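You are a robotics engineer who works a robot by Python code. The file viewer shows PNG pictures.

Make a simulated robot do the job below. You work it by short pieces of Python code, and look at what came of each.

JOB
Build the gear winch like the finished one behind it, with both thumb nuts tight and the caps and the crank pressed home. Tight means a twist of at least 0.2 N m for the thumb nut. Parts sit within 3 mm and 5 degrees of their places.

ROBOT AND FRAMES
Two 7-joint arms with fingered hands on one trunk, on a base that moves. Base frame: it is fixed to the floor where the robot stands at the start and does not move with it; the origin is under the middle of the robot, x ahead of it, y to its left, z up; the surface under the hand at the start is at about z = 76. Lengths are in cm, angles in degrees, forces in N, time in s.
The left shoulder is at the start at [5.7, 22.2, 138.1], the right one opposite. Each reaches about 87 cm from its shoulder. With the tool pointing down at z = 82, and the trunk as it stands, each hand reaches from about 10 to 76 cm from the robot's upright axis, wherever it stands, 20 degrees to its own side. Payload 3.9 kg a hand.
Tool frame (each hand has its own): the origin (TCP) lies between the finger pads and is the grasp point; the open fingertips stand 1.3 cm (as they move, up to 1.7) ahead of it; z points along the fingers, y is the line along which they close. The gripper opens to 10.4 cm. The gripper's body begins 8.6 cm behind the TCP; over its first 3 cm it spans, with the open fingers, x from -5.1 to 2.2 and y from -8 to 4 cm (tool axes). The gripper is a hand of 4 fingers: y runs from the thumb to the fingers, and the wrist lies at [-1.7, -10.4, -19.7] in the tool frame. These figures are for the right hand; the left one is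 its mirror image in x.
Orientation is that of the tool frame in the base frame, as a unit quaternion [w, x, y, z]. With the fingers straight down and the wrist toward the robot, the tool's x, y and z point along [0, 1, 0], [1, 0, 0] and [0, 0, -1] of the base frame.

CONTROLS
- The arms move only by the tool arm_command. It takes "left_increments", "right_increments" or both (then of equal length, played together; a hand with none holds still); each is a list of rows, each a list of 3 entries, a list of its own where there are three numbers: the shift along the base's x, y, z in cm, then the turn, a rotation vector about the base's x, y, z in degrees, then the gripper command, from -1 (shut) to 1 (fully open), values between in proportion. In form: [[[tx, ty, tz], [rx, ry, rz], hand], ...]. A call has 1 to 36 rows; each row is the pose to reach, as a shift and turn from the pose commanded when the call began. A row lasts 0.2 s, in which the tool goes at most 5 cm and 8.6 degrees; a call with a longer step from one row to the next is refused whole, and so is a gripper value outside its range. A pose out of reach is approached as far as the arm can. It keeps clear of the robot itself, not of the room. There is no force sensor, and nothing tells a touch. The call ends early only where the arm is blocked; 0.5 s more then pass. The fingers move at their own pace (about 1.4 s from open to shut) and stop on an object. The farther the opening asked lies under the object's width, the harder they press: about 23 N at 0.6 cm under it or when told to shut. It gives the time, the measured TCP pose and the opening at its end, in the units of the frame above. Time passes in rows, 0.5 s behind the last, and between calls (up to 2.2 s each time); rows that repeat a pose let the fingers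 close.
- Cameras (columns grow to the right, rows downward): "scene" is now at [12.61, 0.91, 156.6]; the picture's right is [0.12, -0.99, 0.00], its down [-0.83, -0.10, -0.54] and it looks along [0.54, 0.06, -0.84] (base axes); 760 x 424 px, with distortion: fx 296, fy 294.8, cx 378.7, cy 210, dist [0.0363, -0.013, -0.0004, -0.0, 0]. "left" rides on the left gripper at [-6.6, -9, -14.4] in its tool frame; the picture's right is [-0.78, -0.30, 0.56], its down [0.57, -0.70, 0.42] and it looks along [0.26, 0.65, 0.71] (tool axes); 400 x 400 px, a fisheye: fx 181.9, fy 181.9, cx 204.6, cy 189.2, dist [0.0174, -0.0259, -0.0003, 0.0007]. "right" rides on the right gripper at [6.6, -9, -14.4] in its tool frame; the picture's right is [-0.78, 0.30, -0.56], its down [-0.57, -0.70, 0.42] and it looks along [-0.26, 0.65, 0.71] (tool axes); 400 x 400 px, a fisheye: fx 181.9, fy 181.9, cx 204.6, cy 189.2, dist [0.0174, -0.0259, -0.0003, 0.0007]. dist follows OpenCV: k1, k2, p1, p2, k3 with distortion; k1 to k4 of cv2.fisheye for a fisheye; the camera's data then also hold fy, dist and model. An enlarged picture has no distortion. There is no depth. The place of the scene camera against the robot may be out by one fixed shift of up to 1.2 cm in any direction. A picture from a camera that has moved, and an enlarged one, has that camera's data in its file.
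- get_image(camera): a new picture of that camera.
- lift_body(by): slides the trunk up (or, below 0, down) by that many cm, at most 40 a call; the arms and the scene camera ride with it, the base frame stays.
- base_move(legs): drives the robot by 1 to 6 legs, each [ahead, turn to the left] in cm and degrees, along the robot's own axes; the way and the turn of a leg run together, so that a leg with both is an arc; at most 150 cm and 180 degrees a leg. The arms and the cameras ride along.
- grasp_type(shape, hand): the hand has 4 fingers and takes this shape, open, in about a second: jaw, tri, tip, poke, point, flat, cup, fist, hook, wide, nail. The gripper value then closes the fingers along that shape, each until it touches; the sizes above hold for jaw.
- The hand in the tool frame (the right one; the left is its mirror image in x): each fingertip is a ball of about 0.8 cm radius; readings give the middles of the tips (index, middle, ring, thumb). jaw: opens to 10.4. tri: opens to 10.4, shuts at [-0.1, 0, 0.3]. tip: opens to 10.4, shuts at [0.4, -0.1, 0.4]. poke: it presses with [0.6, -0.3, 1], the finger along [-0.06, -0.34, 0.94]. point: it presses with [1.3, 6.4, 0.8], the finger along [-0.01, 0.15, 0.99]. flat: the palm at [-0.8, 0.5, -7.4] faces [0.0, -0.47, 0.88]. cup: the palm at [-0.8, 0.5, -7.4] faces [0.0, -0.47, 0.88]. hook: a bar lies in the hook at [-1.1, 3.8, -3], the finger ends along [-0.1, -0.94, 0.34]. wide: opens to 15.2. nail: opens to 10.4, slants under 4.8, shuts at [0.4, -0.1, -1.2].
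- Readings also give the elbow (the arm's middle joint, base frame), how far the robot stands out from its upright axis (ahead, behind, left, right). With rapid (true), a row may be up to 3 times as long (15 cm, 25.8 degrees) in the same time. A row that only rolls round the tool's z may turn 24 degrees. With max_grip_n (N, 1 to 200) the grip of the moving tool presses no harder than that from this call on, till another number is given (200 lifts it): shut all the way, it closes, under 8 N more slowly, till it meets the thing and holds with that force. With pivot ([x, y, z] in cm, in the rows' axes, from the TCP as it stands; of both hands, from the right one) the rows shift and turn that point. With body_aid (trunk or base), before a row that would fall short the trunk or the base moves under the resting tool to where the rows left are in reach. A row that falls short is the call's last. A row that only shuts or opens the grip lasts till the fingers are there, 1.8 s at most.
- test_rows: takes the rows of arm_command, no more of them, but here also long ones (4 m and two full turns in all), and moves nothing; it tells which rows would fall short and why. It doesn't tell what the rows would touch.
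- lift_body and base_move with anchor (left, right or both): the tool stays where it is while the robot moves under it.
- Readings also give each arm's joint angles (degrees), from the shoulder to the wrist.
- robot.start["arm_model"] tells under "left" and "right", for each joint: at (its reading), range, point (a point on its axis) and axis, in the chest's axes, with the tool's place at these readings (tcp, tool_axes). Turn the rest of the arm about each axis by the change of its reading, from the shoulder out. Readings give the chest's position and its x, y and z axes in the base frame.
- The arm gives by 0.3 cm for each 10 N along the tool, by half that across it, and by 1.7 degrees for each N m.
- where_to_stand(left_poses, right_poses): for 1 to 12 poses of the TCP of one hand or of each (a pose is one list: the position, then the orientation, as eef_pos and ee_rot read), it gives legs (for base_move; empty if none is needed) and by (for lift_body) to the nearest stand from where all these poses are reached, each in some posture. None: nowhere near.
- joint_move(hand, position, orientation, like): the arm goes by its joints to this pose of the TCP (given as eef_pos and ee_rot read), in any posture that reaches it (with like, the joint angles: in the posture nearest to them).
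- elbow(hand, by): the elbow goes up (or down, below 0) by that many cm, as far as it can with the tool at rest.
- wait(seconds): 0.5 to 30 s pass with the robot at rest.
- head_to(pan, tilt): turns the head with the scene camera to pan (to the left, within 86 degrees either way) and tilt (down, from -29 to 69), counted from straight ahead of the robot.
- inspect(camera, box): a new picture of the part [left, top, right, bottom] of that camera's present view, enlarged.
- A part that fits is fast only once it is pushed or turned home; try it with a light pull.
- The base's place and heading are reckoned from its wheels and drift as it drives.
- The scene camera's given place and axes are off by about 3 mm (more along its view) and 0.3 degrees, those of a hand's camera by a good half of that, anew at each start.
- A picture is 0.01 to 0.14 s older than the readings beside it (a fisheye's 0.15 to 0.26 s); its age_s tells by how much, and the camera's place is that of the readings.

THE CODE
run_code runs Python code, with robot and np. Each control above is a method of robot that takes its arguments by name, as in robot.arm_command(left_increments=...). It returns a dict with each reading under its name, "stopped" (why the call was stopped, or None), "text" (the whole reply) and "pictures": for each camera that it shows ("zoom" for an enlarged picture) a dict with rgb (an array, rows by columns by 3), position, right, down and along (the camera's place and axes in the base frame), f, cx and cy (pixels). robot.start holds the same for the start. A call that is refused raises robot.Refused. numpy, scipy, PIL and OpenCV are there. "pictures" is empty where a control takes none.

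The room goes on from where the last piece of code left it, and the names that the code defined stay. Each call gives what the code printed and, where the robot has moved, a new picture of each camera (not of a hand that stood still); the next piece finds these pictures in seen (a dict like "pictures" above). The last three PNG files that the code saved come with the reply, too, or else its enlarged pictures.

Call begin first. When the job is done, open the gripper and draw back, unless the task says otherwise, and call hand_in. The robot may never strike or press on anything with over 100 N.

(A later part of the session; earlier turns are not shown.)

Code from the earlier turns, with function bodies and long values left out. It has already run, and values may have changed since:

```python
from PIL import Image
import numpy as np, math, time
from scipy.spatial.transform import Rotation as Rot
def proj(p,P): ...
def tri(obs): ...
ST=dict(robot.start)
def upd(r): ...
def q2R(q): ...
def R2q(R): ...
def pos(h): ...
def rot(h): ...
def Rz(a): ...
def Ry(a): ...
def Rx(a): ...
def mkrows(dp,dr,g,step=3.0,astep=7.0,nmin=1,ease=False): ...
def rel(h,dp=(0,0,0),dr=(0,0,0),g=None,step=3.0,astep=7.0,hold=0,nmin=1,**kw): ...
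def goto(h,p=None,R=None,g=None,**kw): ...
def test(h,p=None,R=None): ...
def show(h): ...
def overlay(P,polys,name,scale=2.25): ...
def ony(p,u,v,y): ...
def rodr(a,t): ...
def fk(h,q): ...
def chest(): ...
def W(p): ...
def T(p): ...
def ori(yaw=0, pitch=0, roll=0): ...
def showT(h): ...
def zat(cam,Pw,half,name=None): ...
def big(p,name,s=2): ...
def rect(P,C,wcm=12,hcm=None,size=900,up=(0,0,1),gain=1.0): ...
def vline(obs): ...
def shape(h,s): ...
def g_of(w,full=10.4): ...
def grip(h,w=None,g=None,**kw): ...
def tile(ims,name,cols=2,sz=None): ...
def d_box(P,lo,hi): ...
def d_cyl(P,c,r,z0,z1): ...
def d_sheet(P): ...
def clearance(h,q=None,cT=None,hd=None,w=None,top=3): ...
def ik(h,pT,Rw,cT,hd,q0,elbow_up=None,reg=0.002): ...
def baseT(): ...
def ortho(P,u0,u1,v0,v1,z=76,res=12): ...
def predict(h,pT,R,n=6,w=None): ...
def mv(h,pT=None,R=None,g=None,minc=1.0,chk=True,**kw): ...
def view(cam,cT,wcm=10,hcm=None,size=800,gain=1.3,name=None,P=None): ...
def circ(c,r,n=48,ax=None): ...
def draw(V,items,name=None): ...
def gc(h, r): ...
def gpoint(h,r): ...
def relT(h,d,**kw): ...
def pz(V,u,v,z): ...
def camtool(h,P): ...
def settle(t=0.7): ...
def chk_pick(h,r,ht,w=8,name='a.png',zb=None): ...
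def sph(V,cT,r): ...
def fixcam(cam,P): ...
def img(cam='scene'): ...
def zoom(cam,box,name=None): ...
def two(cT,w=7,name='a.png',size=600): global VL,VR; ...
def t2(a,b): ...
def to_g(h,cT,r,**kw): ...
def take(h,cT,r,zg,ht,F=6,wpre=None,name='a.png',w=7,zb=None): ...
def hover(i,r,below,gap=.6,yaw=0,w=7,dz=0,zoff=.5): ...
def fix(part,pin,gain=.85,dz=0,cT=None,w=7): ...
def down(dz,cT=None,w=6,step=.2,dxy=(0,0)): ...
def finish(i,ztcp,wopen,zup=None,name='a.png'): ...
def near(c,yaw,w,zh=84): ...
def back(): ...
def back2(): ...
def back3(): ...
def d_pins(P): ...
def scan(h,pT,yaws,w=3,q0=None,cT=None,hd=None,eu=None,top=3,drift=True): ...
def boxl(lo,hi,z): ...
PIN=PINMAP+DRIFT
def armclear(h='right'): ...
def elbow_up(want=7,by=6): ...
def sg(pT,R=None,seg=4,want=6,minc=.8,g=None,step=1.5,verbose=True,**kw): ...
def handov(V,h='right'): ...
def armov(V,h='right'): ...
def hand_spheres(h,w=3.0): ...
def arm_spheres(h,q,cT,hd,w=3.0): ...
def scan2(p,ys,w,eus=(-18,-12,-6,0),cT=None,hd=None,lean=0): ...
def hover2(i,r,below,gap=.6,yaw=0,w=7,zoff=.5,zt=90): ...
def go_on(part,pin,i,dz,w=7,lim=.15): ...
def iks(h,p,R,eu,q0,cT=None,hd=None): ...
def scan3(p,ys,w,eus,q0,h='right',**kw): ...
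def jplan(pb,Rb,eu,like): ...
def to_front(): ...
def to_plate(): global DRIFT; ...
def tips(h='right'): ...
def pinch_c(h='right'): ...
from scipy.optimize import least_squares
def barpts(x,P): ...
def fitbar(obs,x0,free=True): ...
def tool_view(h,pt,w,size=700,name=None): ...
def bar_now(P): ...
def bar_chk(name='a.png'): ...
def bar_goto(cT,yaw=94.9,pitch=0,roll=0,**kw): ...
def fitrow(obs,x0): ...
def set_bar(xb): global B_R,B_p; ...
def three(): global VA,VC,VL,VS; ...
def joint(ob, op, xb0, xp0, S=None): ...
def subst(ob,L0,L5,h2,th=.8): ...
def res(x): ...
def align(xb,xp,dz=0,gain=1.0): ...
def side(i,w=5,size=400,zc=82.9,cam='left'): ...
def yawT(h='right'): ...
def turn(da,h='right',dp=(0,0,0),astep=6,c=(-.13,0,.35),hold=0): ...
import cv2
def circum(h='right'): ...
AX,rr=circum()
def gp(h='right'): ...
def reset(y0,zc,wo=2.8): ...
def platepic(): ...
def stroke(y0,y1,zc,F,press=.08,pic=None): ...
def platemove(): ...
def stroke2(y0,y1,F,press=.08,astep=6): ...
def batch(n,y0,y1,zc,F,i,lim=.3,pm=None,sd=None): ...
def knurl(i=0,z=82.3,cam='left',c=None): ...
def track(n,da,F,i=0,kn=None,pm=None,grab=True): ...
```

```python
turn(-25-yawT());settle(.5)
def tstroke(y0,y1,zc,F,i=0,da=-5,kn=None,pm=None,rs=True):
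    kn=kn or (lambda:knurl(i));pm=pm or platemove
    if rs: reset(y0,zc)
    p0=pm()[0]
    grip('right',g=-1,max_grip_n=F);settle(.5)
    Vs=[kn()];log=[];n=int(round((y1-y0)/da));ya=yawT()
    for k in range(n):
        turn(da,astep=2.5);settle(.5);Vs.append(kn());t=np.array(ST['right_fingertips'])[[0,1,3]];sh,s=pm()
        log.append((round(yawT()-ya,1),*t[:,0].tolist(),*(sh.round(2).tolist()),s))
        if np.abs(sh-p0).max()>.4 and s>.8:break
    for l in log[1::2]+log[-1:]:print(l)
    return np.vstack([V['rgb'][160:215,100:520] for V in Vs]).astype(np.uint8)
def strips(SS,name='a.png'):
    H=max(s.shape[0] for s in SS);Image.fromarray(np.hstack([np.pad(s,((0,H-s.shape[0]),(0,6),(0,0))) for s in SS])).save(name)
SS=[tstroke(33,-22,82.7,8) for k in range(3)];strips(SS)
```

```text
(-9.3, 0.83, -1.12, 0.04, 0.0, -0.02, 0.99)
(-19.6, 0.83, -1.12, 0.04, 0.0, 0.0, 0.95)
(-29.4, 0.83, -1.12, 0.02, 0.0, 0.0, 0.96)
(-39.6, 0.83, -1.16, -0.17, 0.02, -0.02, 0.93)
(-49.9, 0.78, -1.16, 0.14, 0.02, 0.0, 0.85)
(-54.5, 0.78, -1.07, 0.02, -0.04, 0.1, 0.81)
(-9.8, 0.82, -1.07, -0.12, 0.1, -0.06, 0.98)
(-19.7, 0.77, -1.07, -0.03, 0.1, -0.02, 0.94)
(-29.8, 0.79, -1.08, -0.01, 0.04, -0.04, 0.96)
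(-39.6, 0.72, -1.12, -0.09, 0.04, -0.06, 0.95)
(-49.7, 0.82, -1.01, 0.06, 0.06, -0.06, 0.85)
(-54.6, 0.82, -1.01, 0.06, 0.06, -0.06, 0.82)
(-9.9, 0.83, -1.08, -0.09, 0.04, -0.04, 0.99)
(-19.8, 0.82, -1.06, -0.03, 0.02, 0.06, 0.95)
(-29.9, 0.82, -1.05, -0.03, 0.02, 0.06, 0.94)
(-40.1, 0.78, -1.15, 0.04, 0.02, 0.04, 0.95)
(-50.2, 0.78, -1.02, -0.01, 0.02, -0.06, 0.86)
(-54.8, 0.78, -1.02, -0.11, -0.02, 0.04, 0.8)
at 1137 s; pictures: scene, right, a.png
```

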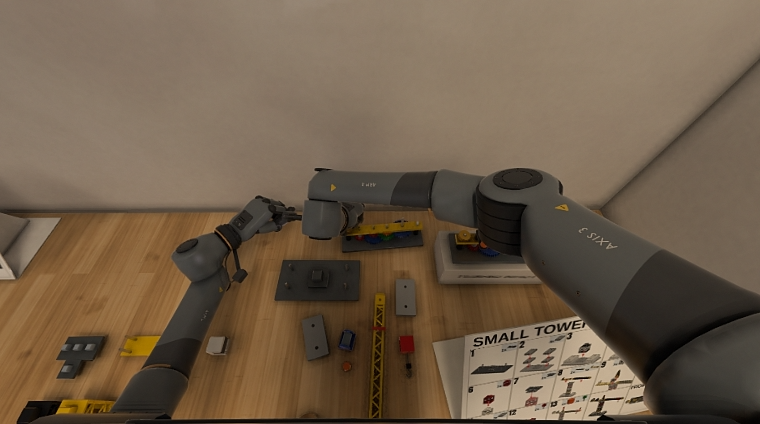

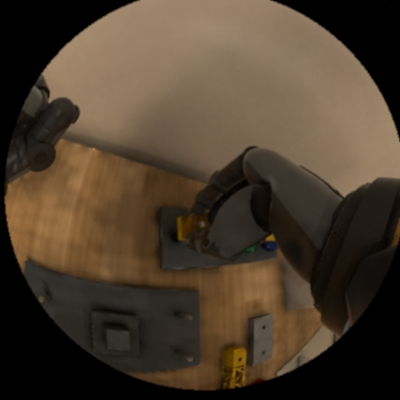

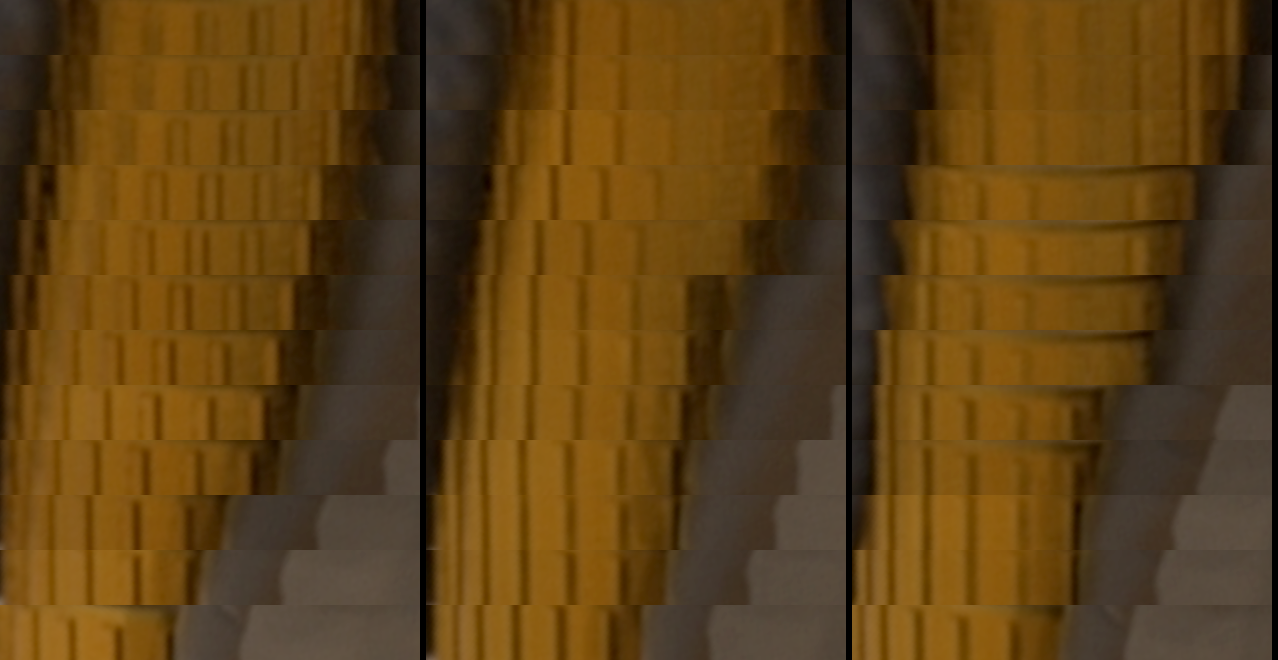

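```python
SS=[tstroke(33,-7,82.65,16,da=-4)];strips(SS);print(ST['right_opening'],ST['right_fingertips']);side(0,7,600)['rgb'].shape;view('left',[91.5,20,81],14,9,900,name='b.png');
```

```text
(-8.0, 0.82, -1.12, 0.03, -0.04, 0.06, 0.97)
(-15.9, 0.82, -1.12, -0.07, -0.04, 0.06, 0.95)
(-23.9, 0.82, -1.12, -0.12, -0.04, 0.08, 0.95)
(-31.9, 0.82, -1.12, -0.12, -0.02, 0.04, 0.94)
(-40.0, 0.8, -1.12, 0.01, -0.02, 0.04, 0.93)
(-40.0, 0.8, -1.12, 0.01, -0.02, 0.04, 0.93)
1.53 [[0.8, 1.4, 0.28], [-1.12, 1.63, 0.34], [-3.01, -0.4, -6.41], [0.01, -1.88, 0.28]]
at 1156 s; pictures: scene, right, a.png, b.png
```

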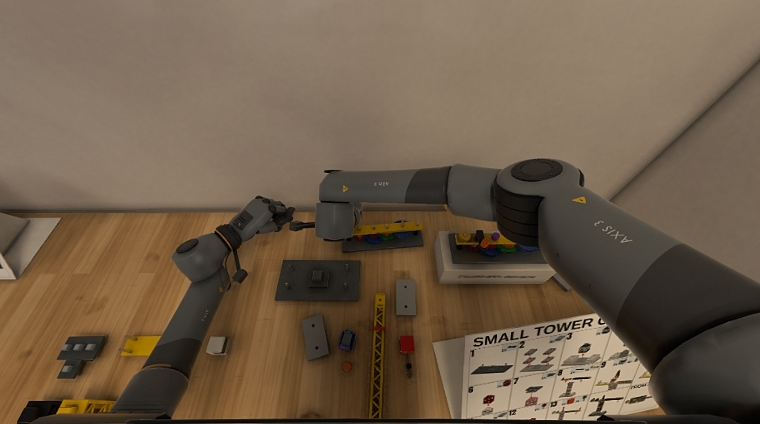

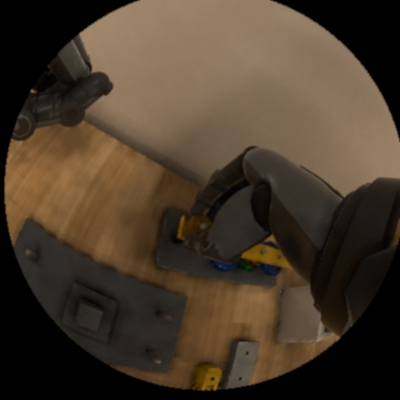

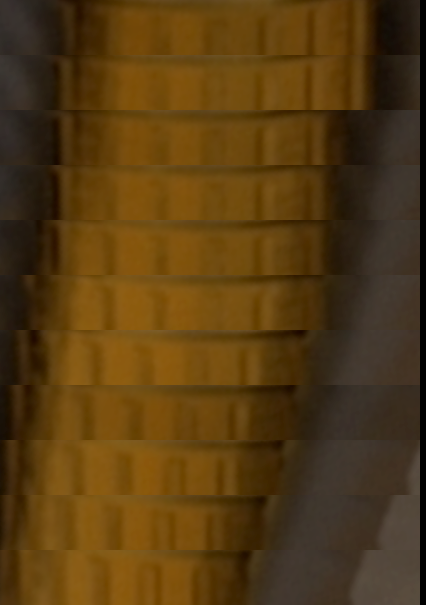

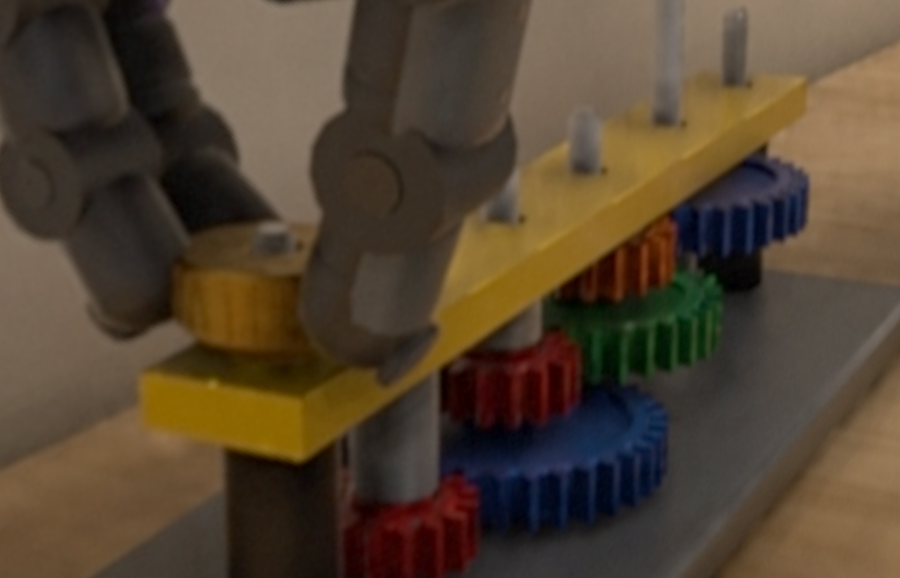

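```python
def rawzoom(cam,box):
    P=robot.inspect(camera=cam,box=box)['pictures']['zoom'];return P
def gray(P): return cv2.cvtColor(np.asarray(P['rgb']).astype(np.uint8),cv2.COLOR_RGB2GRAY)
def feats(h,boxes): return [rawzoom(h,b) for b in boxes]
def rays(P,uv):
    return np.array([np.array(P['along'])+np.array(P['right'])*(u-P['cx'])/P['f']+np.array(P['down'])*(v-P['cy'])/P['f'] for u,v in uv])
def camshift(A,B,zplane=76.8):
    # small motion of the camera between picture sets A and B (same boxes): rotation (T frame) about TCP and shift
    X=[];D=[]
    for a,b in zip(A,B):
        ga,gb=gray(a),gray(b);ga=cv2.GaussianBlur(ga,(0,0),1.5);gb=cv2.GaussianBlur(gb,(0,0),1.5)
        p=cv2.goodFeaturesToTrack(ga,40,.05,25);q,st,_=cv2.calcOpticalFlowPyrLK(ga,gb,p,None,winSize=(41,41),maxLevel=3)
        p=p[st[:,0]==1,0];q=q[st[:,0]==1,0];o=np.array(a['position'])
        for r0,r1 in zip(rays(a,p),rays(a,q)):
            X.append(o+r0*(zplane-o[2])/r0[2]);D.append(r1/np.linalg.norm(r1))
    X=np.array(X);D=np.array(D);c=pos('right')
    def res(x):
        R=Rot.from_rotvec(x[:3],degrees=True);Y=R.inv().apply(X-c-x[3:])+c-o
        return np.r_[(Y/np.linalg.norm(Y,axis=1)[:,None]-D).ravel()*1000,x[3:]*2]
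    s=least_squares(res,np.zeros(6),loss='soft_l1',f_scale=.5);return T(s.x[:3]),T(s.x[3:]),len(X),np.median(np.abs(s.fun))
BX=[[30,220,170,360],[160,280,290,395],[270,250,370,350]]
A=feats('right',BX);j0=np.array(ST['right_joint angles']);y0=yawT()
grip('right',2.8);settle(1.0);B=feats('right',BX)
print(camshift(A,B),yawT()-y0,np.array(ST['right_joint angles'])-j0)
C=feats('right',BX);print(camshift(B,C))
tile([cv2.resize(np.asarray(a['rgb']),(400,400)) for a in A],'a.png',3,400)
```

```text
(array([-0.06, -0.04, -0.2 ]), array([ 0.03, -0.08, -0.05]), 96, np.float64(0.949749506499108)) -0.40704773888736234 [ 0.   0.   0.  -0.1  0.1  0.1  0.1]
(array([ 0.02, -0.06,  0.02]), array([-0.02,  0.  ,  0.04]), 99, np.float64(0.780798834203511))
at 1159 s; pictures: scene, right, a.png
```

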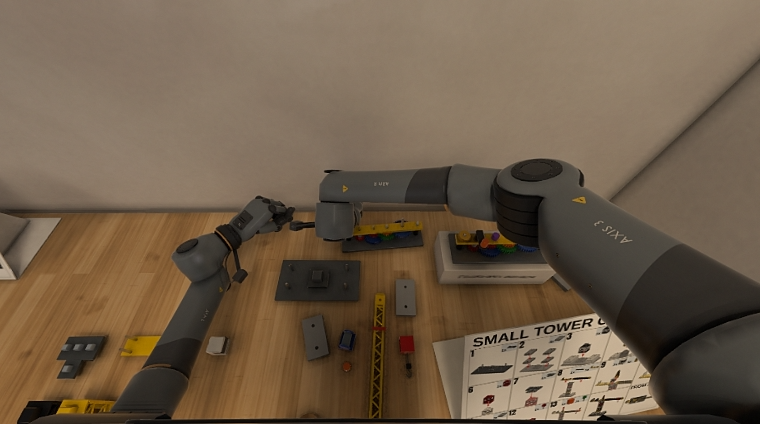

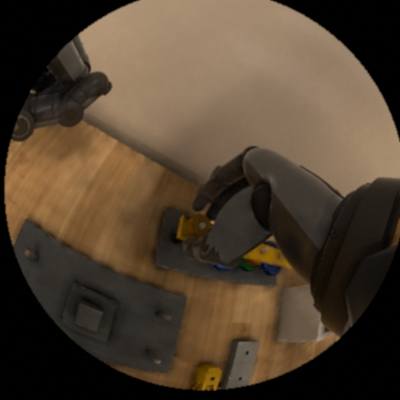

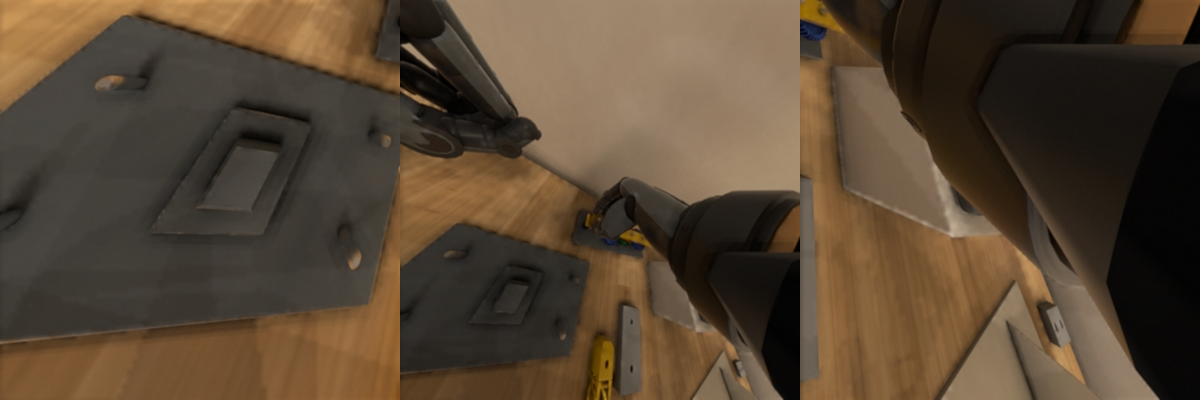

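```python
BX=[[35,225,165,355],[175,270,255,350],[250,290,305,345]]
def release_measure(wo=2.8,BX_=None):
    bx=BX_ or BX
    A=feats('right',bx);y0=yawT();grip('right',wo);settle(1.0);B=feats('right',bx)
    r,t,n,e=camshift(A,B);print('springback',r,t,n,round(e,2),'reading',round(yawT()-y0,2),'=> torque',round(-r[2]/1.7,2));return A
SS=[]
for k in range(2):
    SS.append(tstroke(33,-7,82.65,25,da=-4));A=release_measure()
strips(SS);tile([cv2.resize(np.asarray(a['rgb']),(300,300)) for a in A],'b.png',3,300)
```

```text
(-7.4, 0.74, -1.11, -0.01, -0.04, 0.04, 0.97)
(-15.3, 0.74, -1.12, -0.04, -0.04, 0.06, 0.97)
(-23.5, 0.74, -1.12, -0.11, -0.04, 0.08, 0.96)
(-31.3, 0.74, -1.12, 0.08, -0.04, 0.06, 0.96)
(-39.4, 0.74, -1.07, -0.14, 0.02, -0.08, 0.94)
(-39.4, 0.74, -1.07, -0.14, 0.02, -0.08, 0.94)
springback [ 0.05  0.43 -0.3 ] [-0.05 -0.05 -0.04] 86 1.55 reading -0.24 => torque 0.17
(-7.7, 0.77, -1.1, -0.22, 0.1, -0.02, 0.99)
(-15.7, 0.76, -1.04, -0.21, 0.1, 0.02, 0.96)
(-23.3, 0.76, -1.08, -0.2, 0.1, 0.0, 0.96)
(-31.9, 0.76, -1.13, 0.23, 0.1, 0.0, 0.97)
(-39.6, 0.79, -1.16, -0.1, 0.1, 0.0, 0.95)
(-39.6, 0.79, -1.16, -0.1, 0.1, 0.0, 0.95)
springback [-0.16 -0.   -0.06] [ 0.11 -0.27 -0.04] 73 0.97 reading -0.0 => torque 0.04
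at 1196 s; pictures: scene, a.png, b.png
```

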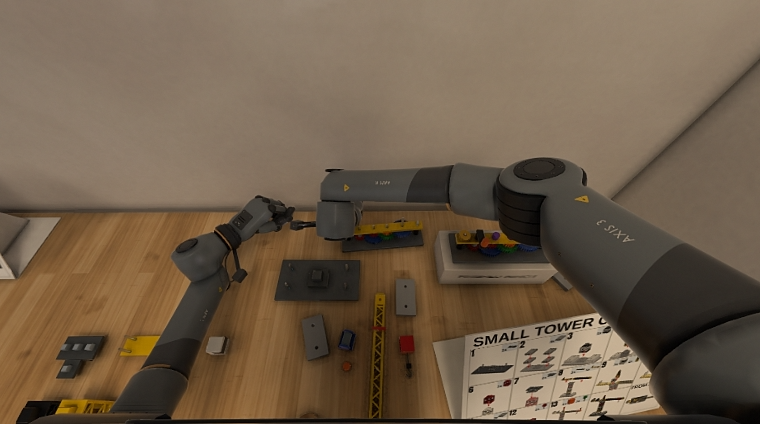

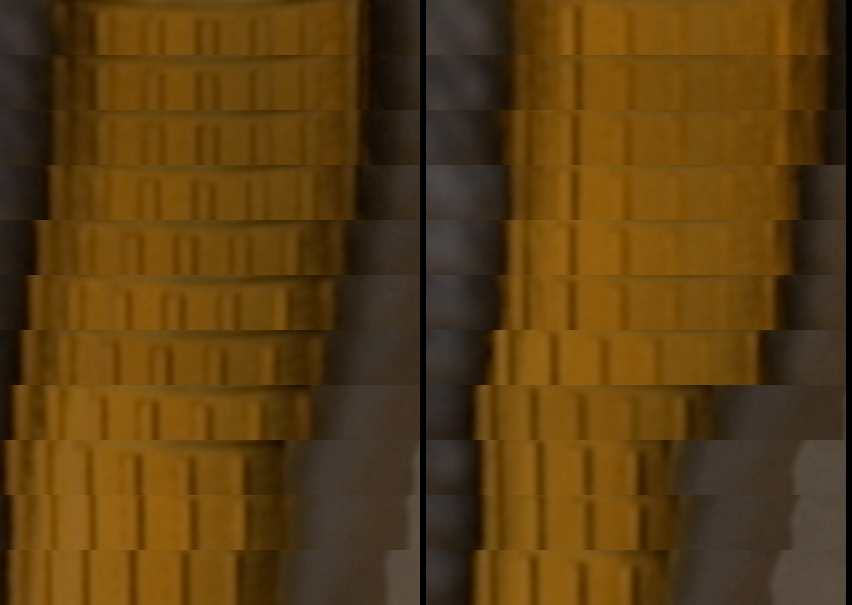

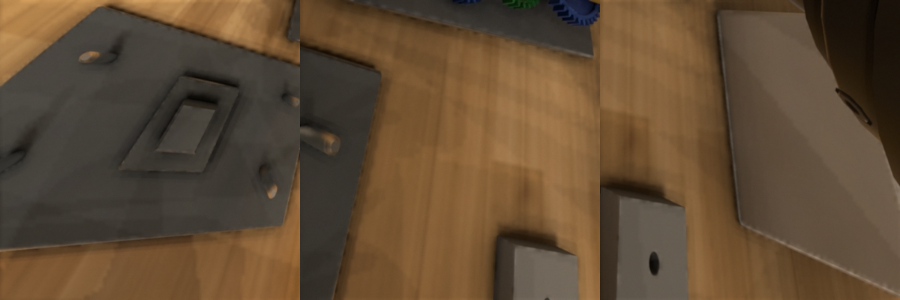

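```python
reset(33,82.6);grip('right',g=-1,max_grip_n=200);settle(1.0)
def fz(): return np.asarray(rawzoom('right',[165,185,235,265])['rgb'])
Fs=[cv2.resize(fz(),(400,400))];Ls=[side(0,7,400)['rgb']];print(ST['right_opening'],ST['right_fingertips'])
for k in range(3):
    turn(-7,astep=2.5);settle(.6);Fs.append(cv2.resize(fz(),(400,400)));Ls.append(side(0,7,400)['rgb']);print(round(yawT(),1),ST['right_opening'],ST['right_fingertips'],platemove())
tile(Fs+Ls,'a.png',4,400)
release_measure();
```

```text
1.35 [[0.87, 1.33, 0.38], [-1.12, 1.45, 0.23], [-2.92, -0.52, -6.39], [0.04, -1.65, 0.21]]
26.1 1.29 [[0.87, 1.33, 0.38], [-1.13, 1.41, 0.4], [-2.92, -0.52, -6.39], [-0.21, -1.39, 0.13]] (array([ 0.  , -0.06]), 0.99)
19.0 1.29 [[0.84, 1.36, 0.44], [-1.13, 1.41, 0.4], [-3.03, -0.43, -6.43], [-0.2, -1.63, 0.23]] (array([-0.02, -0.04]), 0.97)
12.2 1.28 [[0.88, 1.33, 0.3], [-1.13, 1.41, 0.4], [-3.03, -0.43, -6.43], [-0.2, -1.63, 0.23]] (array([-0.02, -0.02]), 0.96)
springback [-0.09 -0.18 -0.32] [ 0.08 -0.07 -0.02] 77 0.82 reading -0.25 => torque 0.19
at 1208 s; pictures: scene, right, a.png
```

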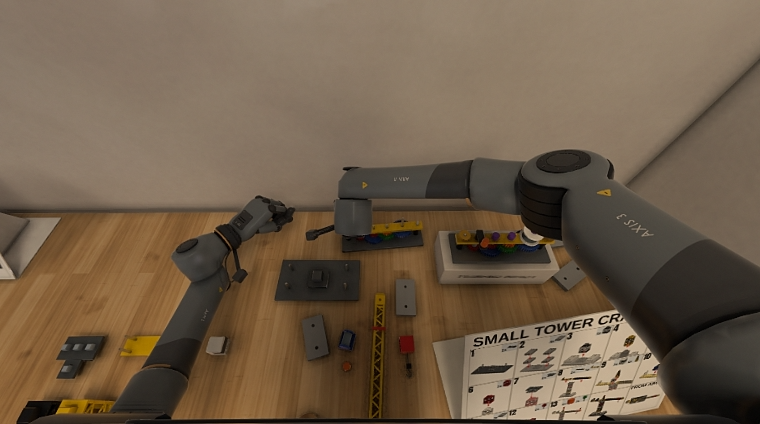

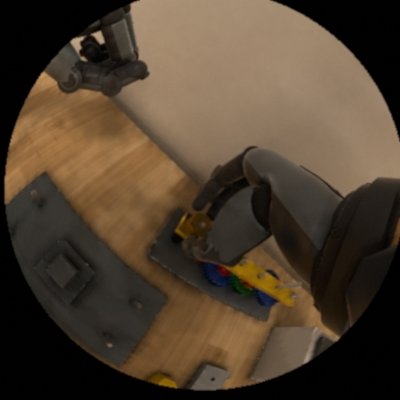

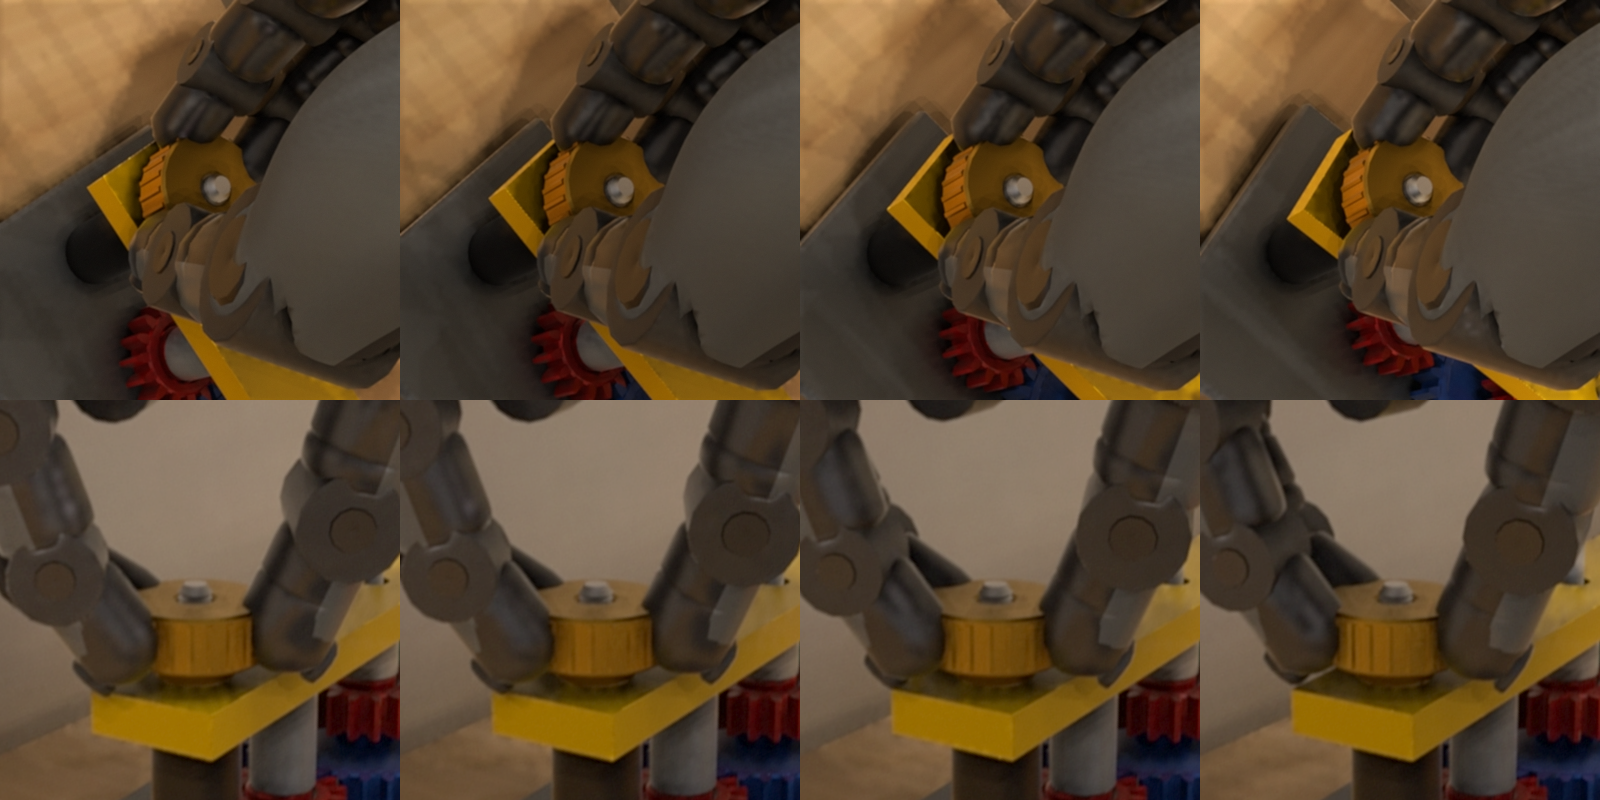

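```python
reset(20,82.72);grip('right',g=-1,max_grip_n=200);settle(1.0)
z0=T(pos('right'))[2];Ls=[side(0,6,400)['rgb']];print(z0,tips()[[0,1,3],2],ST['right_opening'])
for k in range(3):
    relT('right',[0,0,-.3],step=.1);settle(.6);Ls.append(side(0,6,400)['rgb']);print('cmd',-.3*(k+1),'moved',round(T(pos('right'))[2]-z0,2),tips()[[0,1,3],2],ST['right_opening'],T(pos('right')))
relT('right',[0,0,.9],step=.15);settle(.6);Ls.append(side(0,6,400)['rgb']);print('back',round(T(pos('right'))[2]-z0,2),tips()[[0,1,3],2],ST['right_opening'])
grip('right',2.8);settle();print('released',round(T(pos('right'))[2]-z0,2),platemove())
tile(Ls,'a.png',5,320)
```

```text
82.91999999999999 [82.61 82.56 82.6 ] 1.81
cmd -0.3 moved -0.09 [82.54 82.53 82.61] 1.79 [91.07 25.15 82.83]
cmd -0.6 moved 0.02 [82.68 82.6  82.69] 1.63 [90.98 25.08 82.94]
cmd -0.8999999999999999 moved 0.01 [82.67 82.59 82.73] 1.55 [91.02 25.1  82.93]
back -0.01 [82.68 82.65 82.74] 1.46
released 0.09 (array([ 0.08, -0.12]), 0.97)
at 1222 s; pictures: scene, right, a.png
```

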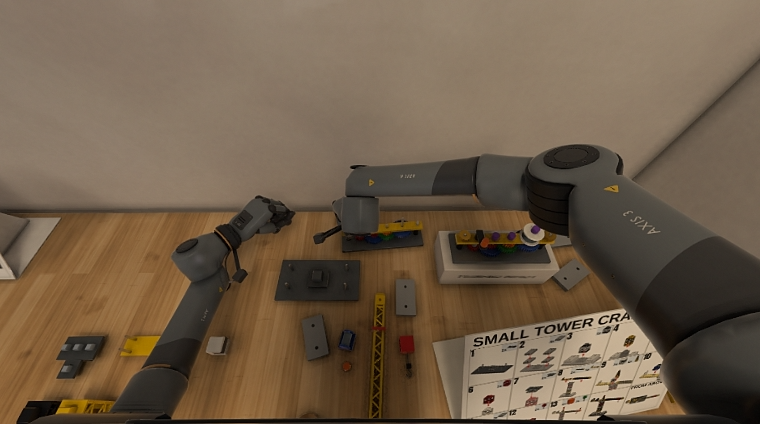

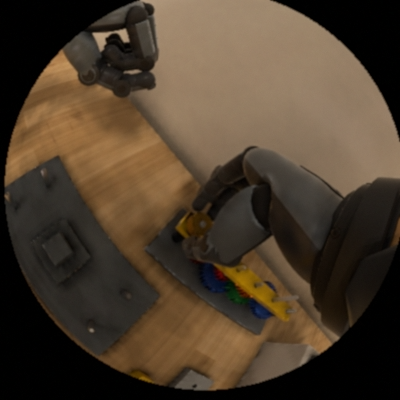

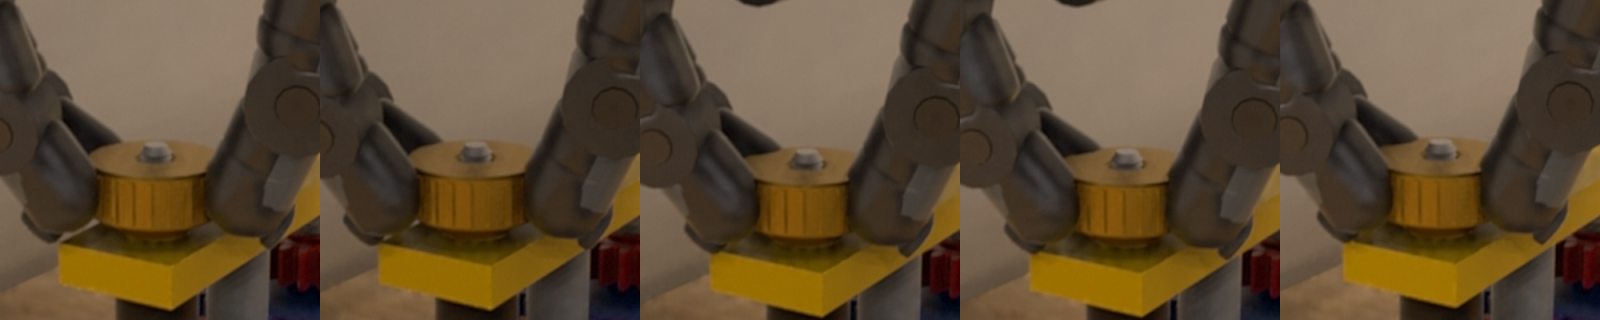

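```python
SS=[]
for k in range(2):
    SS.append(tstroke(33,-12,82.55,200,da=-5));print(ST['right_opening']);A=release_measure()
strips(SS)
```

```text
(-9.4, 0.79, -1.14, -0.1, 0.06, -0.1, 0.99)
(-19.5, 0.79, -1.09, -0.1, 0.06, -0.1, 0.96)
(-29.4, 0.84, -1.07, 0.08, 0.06, 0.06, 0.9)
(-39.4, 0.83, -1.07, -0.16, 0.06, 0.04, 0.94)
(-44.6, 0.79, -1.07, 0.21, 0.06, 0.06, 0.85)
1.38
springback [-0.06  0.44 -0.12] [ 0.08 -0.31 -0.12] 72 1.1 reading -0.16 => torque 0.07
(-9.7, 0.82, -1.1, -0.13, -0.02, -0.16, 0.98)
(-19.4, 0.86, -1.06, -0.04, -0.02, -0.14, 0.96)
(-29.7, 0.79, -1.16, 0.26, -0.02, -0.04, 0.93)
(-39.6, 0.81, -1.09, -0.07, -0.04, -0.04, 0.95)
(-44.2, 0.81, -1.09, 0.31, -0.02, -0.16, 0.88)
1.3
springback [-0.01  0.22 -0.4 ] [ 0.04 -0.54 -0.11] 72 1.29 reading -0.49 => torque 0.24
at 1258 s; pictures: scene, right, a.png
```

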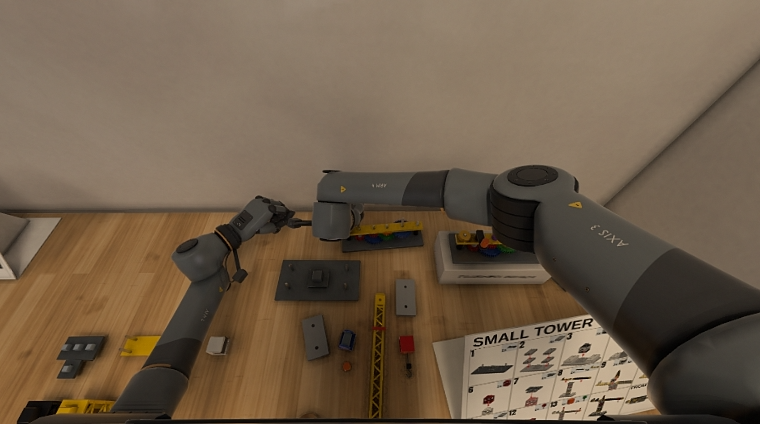

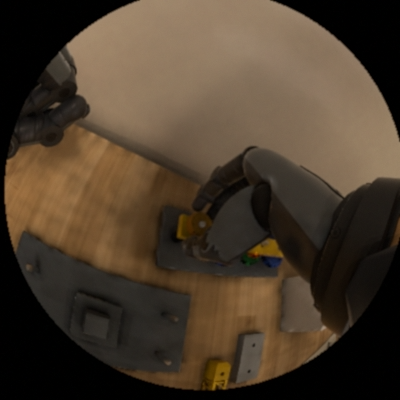

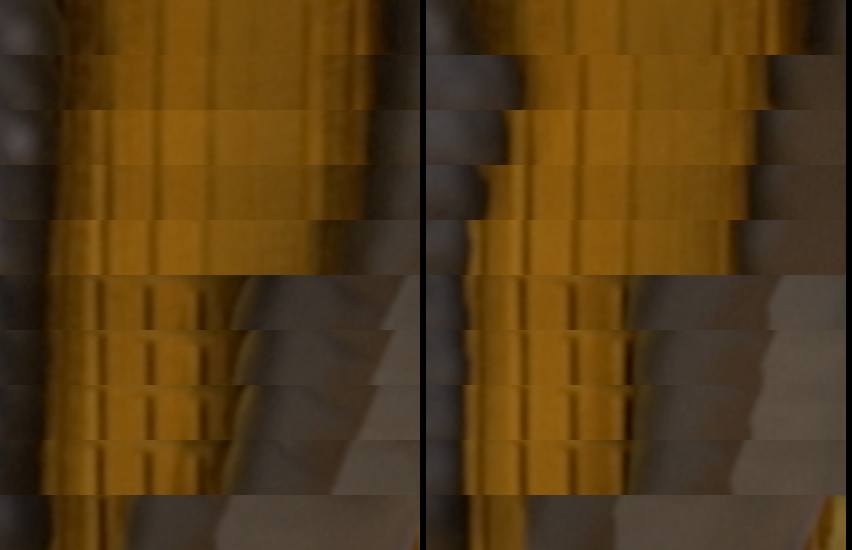

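```python
BX33=[[30,190,130,330],[150,275,240,370]]
out=[]
for ang in (5,9,13,17):
    reset(25,82.62);p_free=T(pos('right'))
    grip('right',g=-1,max_grip_n=200);settle(1.2);c,r=circum()
    turn(-ang,astep=2);settle(.5)
    j0=np.array(ST['right_joint angles']);p0=T(pos('right'));o=ST['right_opening'];tx=ST['right_fingertips'][3][0];ch=np.array(ST['chest position'])
    A=release_measure(BX_=BX33)
    print('  ang',ang,'open',o,'thumbx',tx,'circ',c,'dTCP',T(pos('right'))-p0,'dJ',(np.array(ST['right_joint angles'])-j0).round(1),'chest',np.array(ST['chest position'])-ch)
tile([cv2.resize(np.asarray(a['rgb']),(300,300)) for a in A],'b.png',3,300)
```

```text
springback [ 0.02 -0.03 -0.09] [ 0.1  -0.03  0.03] 44 0.28 reading 0.0 => torque 0.05
  ang 5 open 1.47 thumbx -0.29 circ [91.2  24.78 82.67] dTCP [ 0.07  0.05 -0.04] dJ [0.  0.  0.1 0.  0.  0.1 0. ] chest [0.04 0.   0.  ]
springback [-0.21  0.07 -0.19] [-0.02 -0.07 -0.02] 48 0.59 reading -0.16 => torque 0.11
  ang 9 open 1.57 thumbx -0.18 circ [91.14 24.96 82.65] dTCP [-0.07 -0.11 -0.22] dJ [0.  0.  0.  0.  0.1 0.1 0. ] chest [-0.03 -0.06  0.  ]
springback [ 0.16  0.01 -0.32] [ 0.03 -0.08  0.09] 61 0.73 reading -0.25 => torque 0.19
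  ang 13 open 1.29 thumbx -0.23 circ [91.23 24.67 82.52] dTCP [ 0.06 -0.    0.15] dJ [ 0.  -0.1  0.   0.   0.   0.4  0.2] chest [ 0.   -0.05  0.  ]
springback [-0.03  0.09 -0.43] [ 0.01 -0.11  0.01] 69 0.72 reading -0.41 => torque 0.25
  ang 17 open 1.42 thumbx -0.25 circ [91.22 24.77 82.47] dTCP [ 0.1  -0.2  -0.04] dJ [ 0.  -0.1  0.  -0.1  0.   0.3  0.2] chest [ 0.   -0.17  0.09]
at 1294 s; pictures: scene, right, b.png
```

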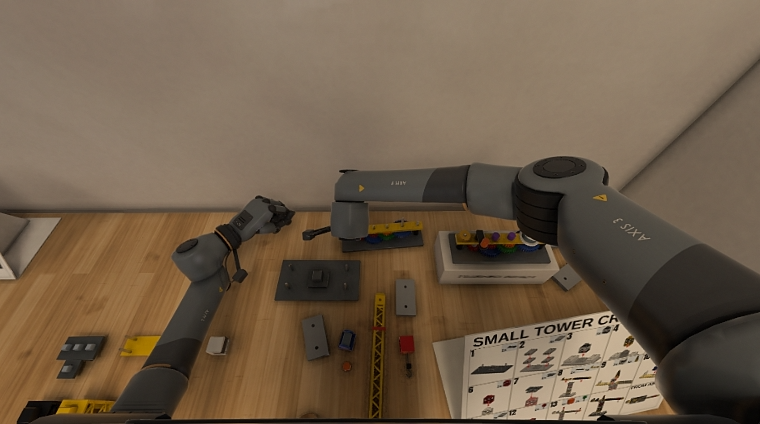

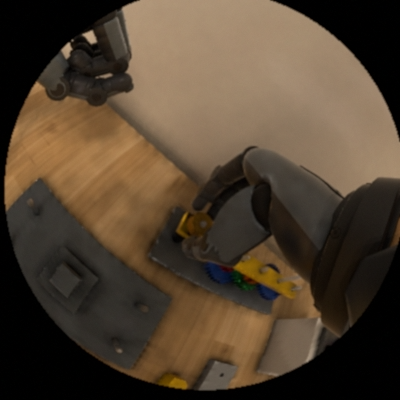

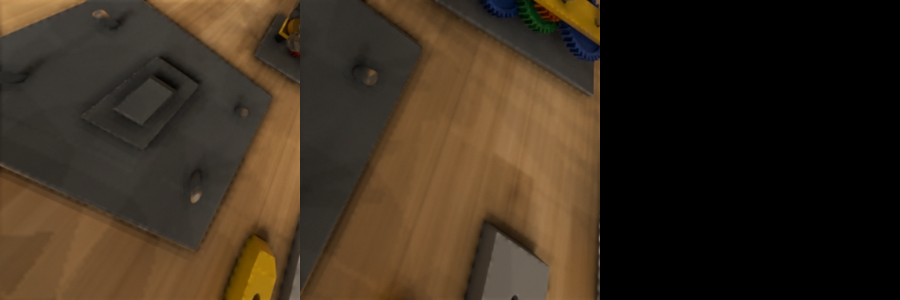

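```python
def twist_test(ang,y0,zc,bx,kn):
    reset(y0,zc);K0=kn()
    grip('right',g=-1,max_grip_n=200);settle(1.2);c,r=circum()
    turn(-ang,astep=2);settle(.5)
    o=ST['right_opening'];tx=ST['right_fingertips'][3][0]
    release_measure(BX_=bx);print('  ang',ang,'open',o,'thumbx',tx,'circ',c);K1=kn()
    return np.vstack([K['rgb'][130:240,100:520] for K in (K0,K1)]).astype(np.uint8)
strips([twist_test(a,28,82.62,BX33,lambda:knurl(0)) for a in (20,23,26)])
```

```text
springback [ 0.03 -0.07 -0.39] [0.02 0.01 0.04] 68 0.63 reading -0.41 => torque 0.23
  ang 20 open 1.56 thumbx -0.25 circ [91.19 24.82 82.5 ]
springback [-0.03 -0.   -0.46] [-0.   -0.1   0.01] 65 0.91 reading -0.57 => torque 0.27
  ang 23 open 1.62 thumbx -0.16 circ [91.14 24.77 82.61]
springback [ 0.01  0.11 -0.51] [ 0.04 -0.18  0.01] 64 0.69 reading -0.64 => torque 0.3
  ang 26 open 1.39 thumbx -0.18 circ [91.27 24.73 82.57]
at 1325 s; pictures: scene, right, a.png
```

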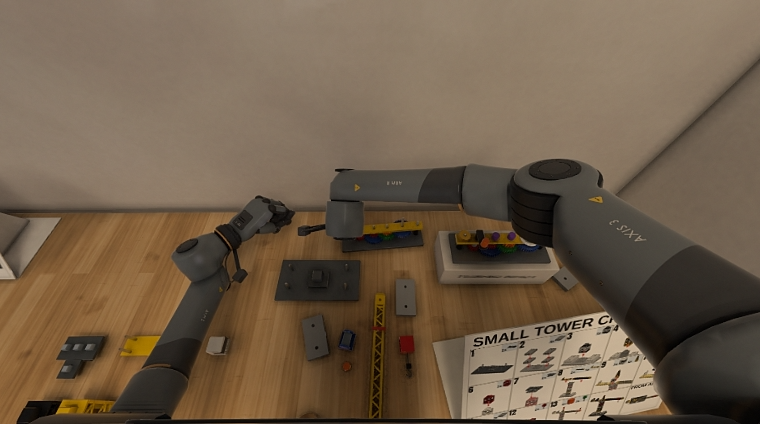

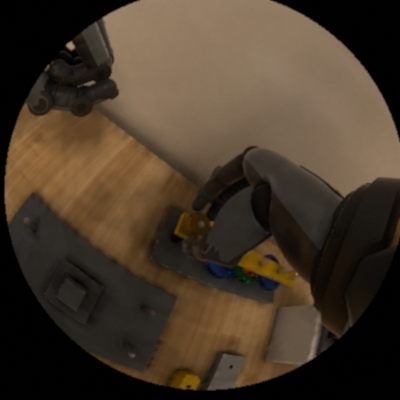

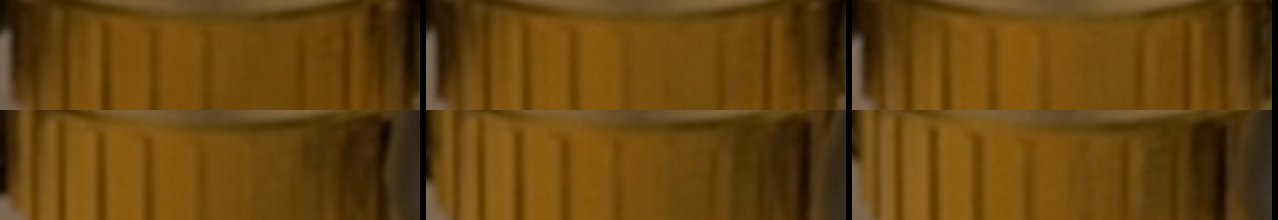

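```python
strips([twist_test(a,30,82.62,BX33,lambda:knurl(0)) for a in (27,29)])
relT('right',[0,0,9],step=1.5);settle();view('left',[91.6,21,81.5],12,8,900,name='b.png');
```

```text
springback [ 0.45 -0.37 -0.55] [ 0.02 -0.5   0.25] 72 1.74 reading -0.32 => torque 0.32
  ang 27 open 1.19 thumbx 0.19 circ [91.11 24.82 82.58]
springback [-0.13  1.23  0.05] [ 0.1  -0.29 -0.2 ] 61 1.54 reading -0.16 => torque -0.03
  ang 29 open 0.43 thumbx 0.32 circ [91.31 24.84 82.64]
at 1351 s; pictures: scene, right, a.png, b.png
```

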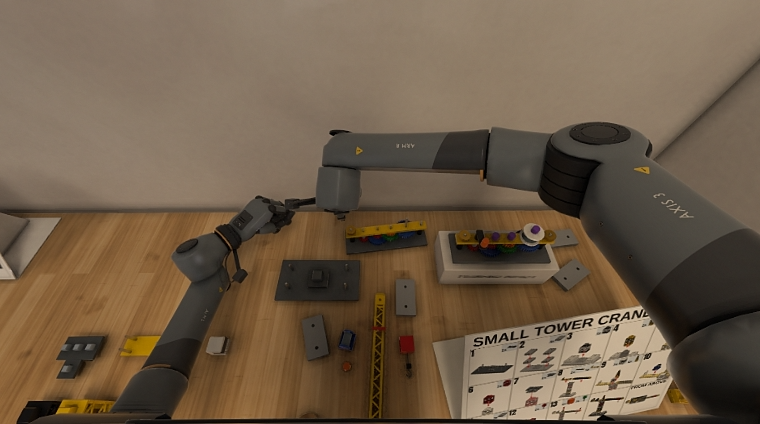

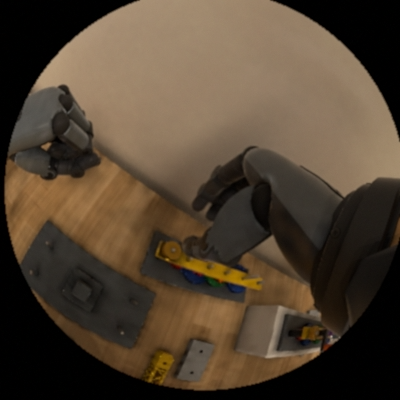

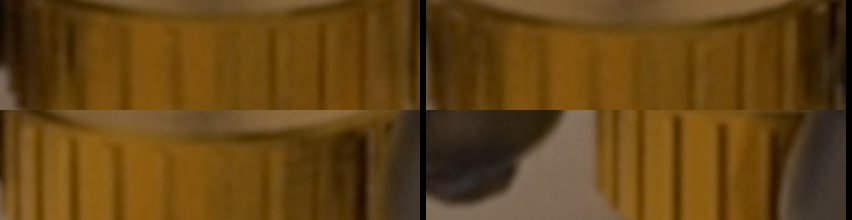

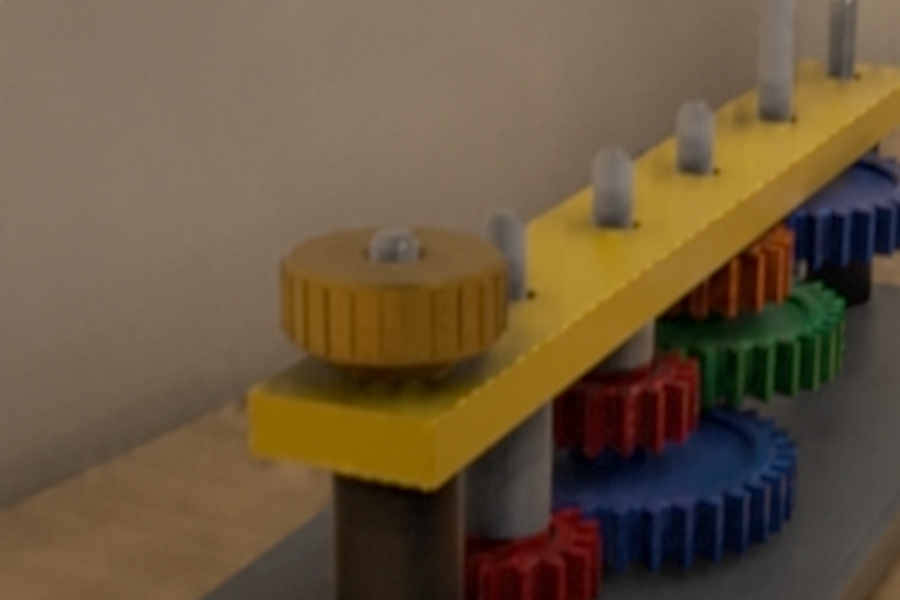

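```python
sg([90.5,20,91],ori(10),seg=6,step=2,verbose=False);settle()
VA=view('right',[91.8,15,82],24,14,1300,name='a.png')
VL=view('left',[91.8,15,82.5],14,8,1300,name='b.png')
VS=view('scene',[92.4,14,80.5],26,13,1300,name='c.png')
```

```text
at 1353 s; pictures: scene, right, a.png, b.png, c.png
```

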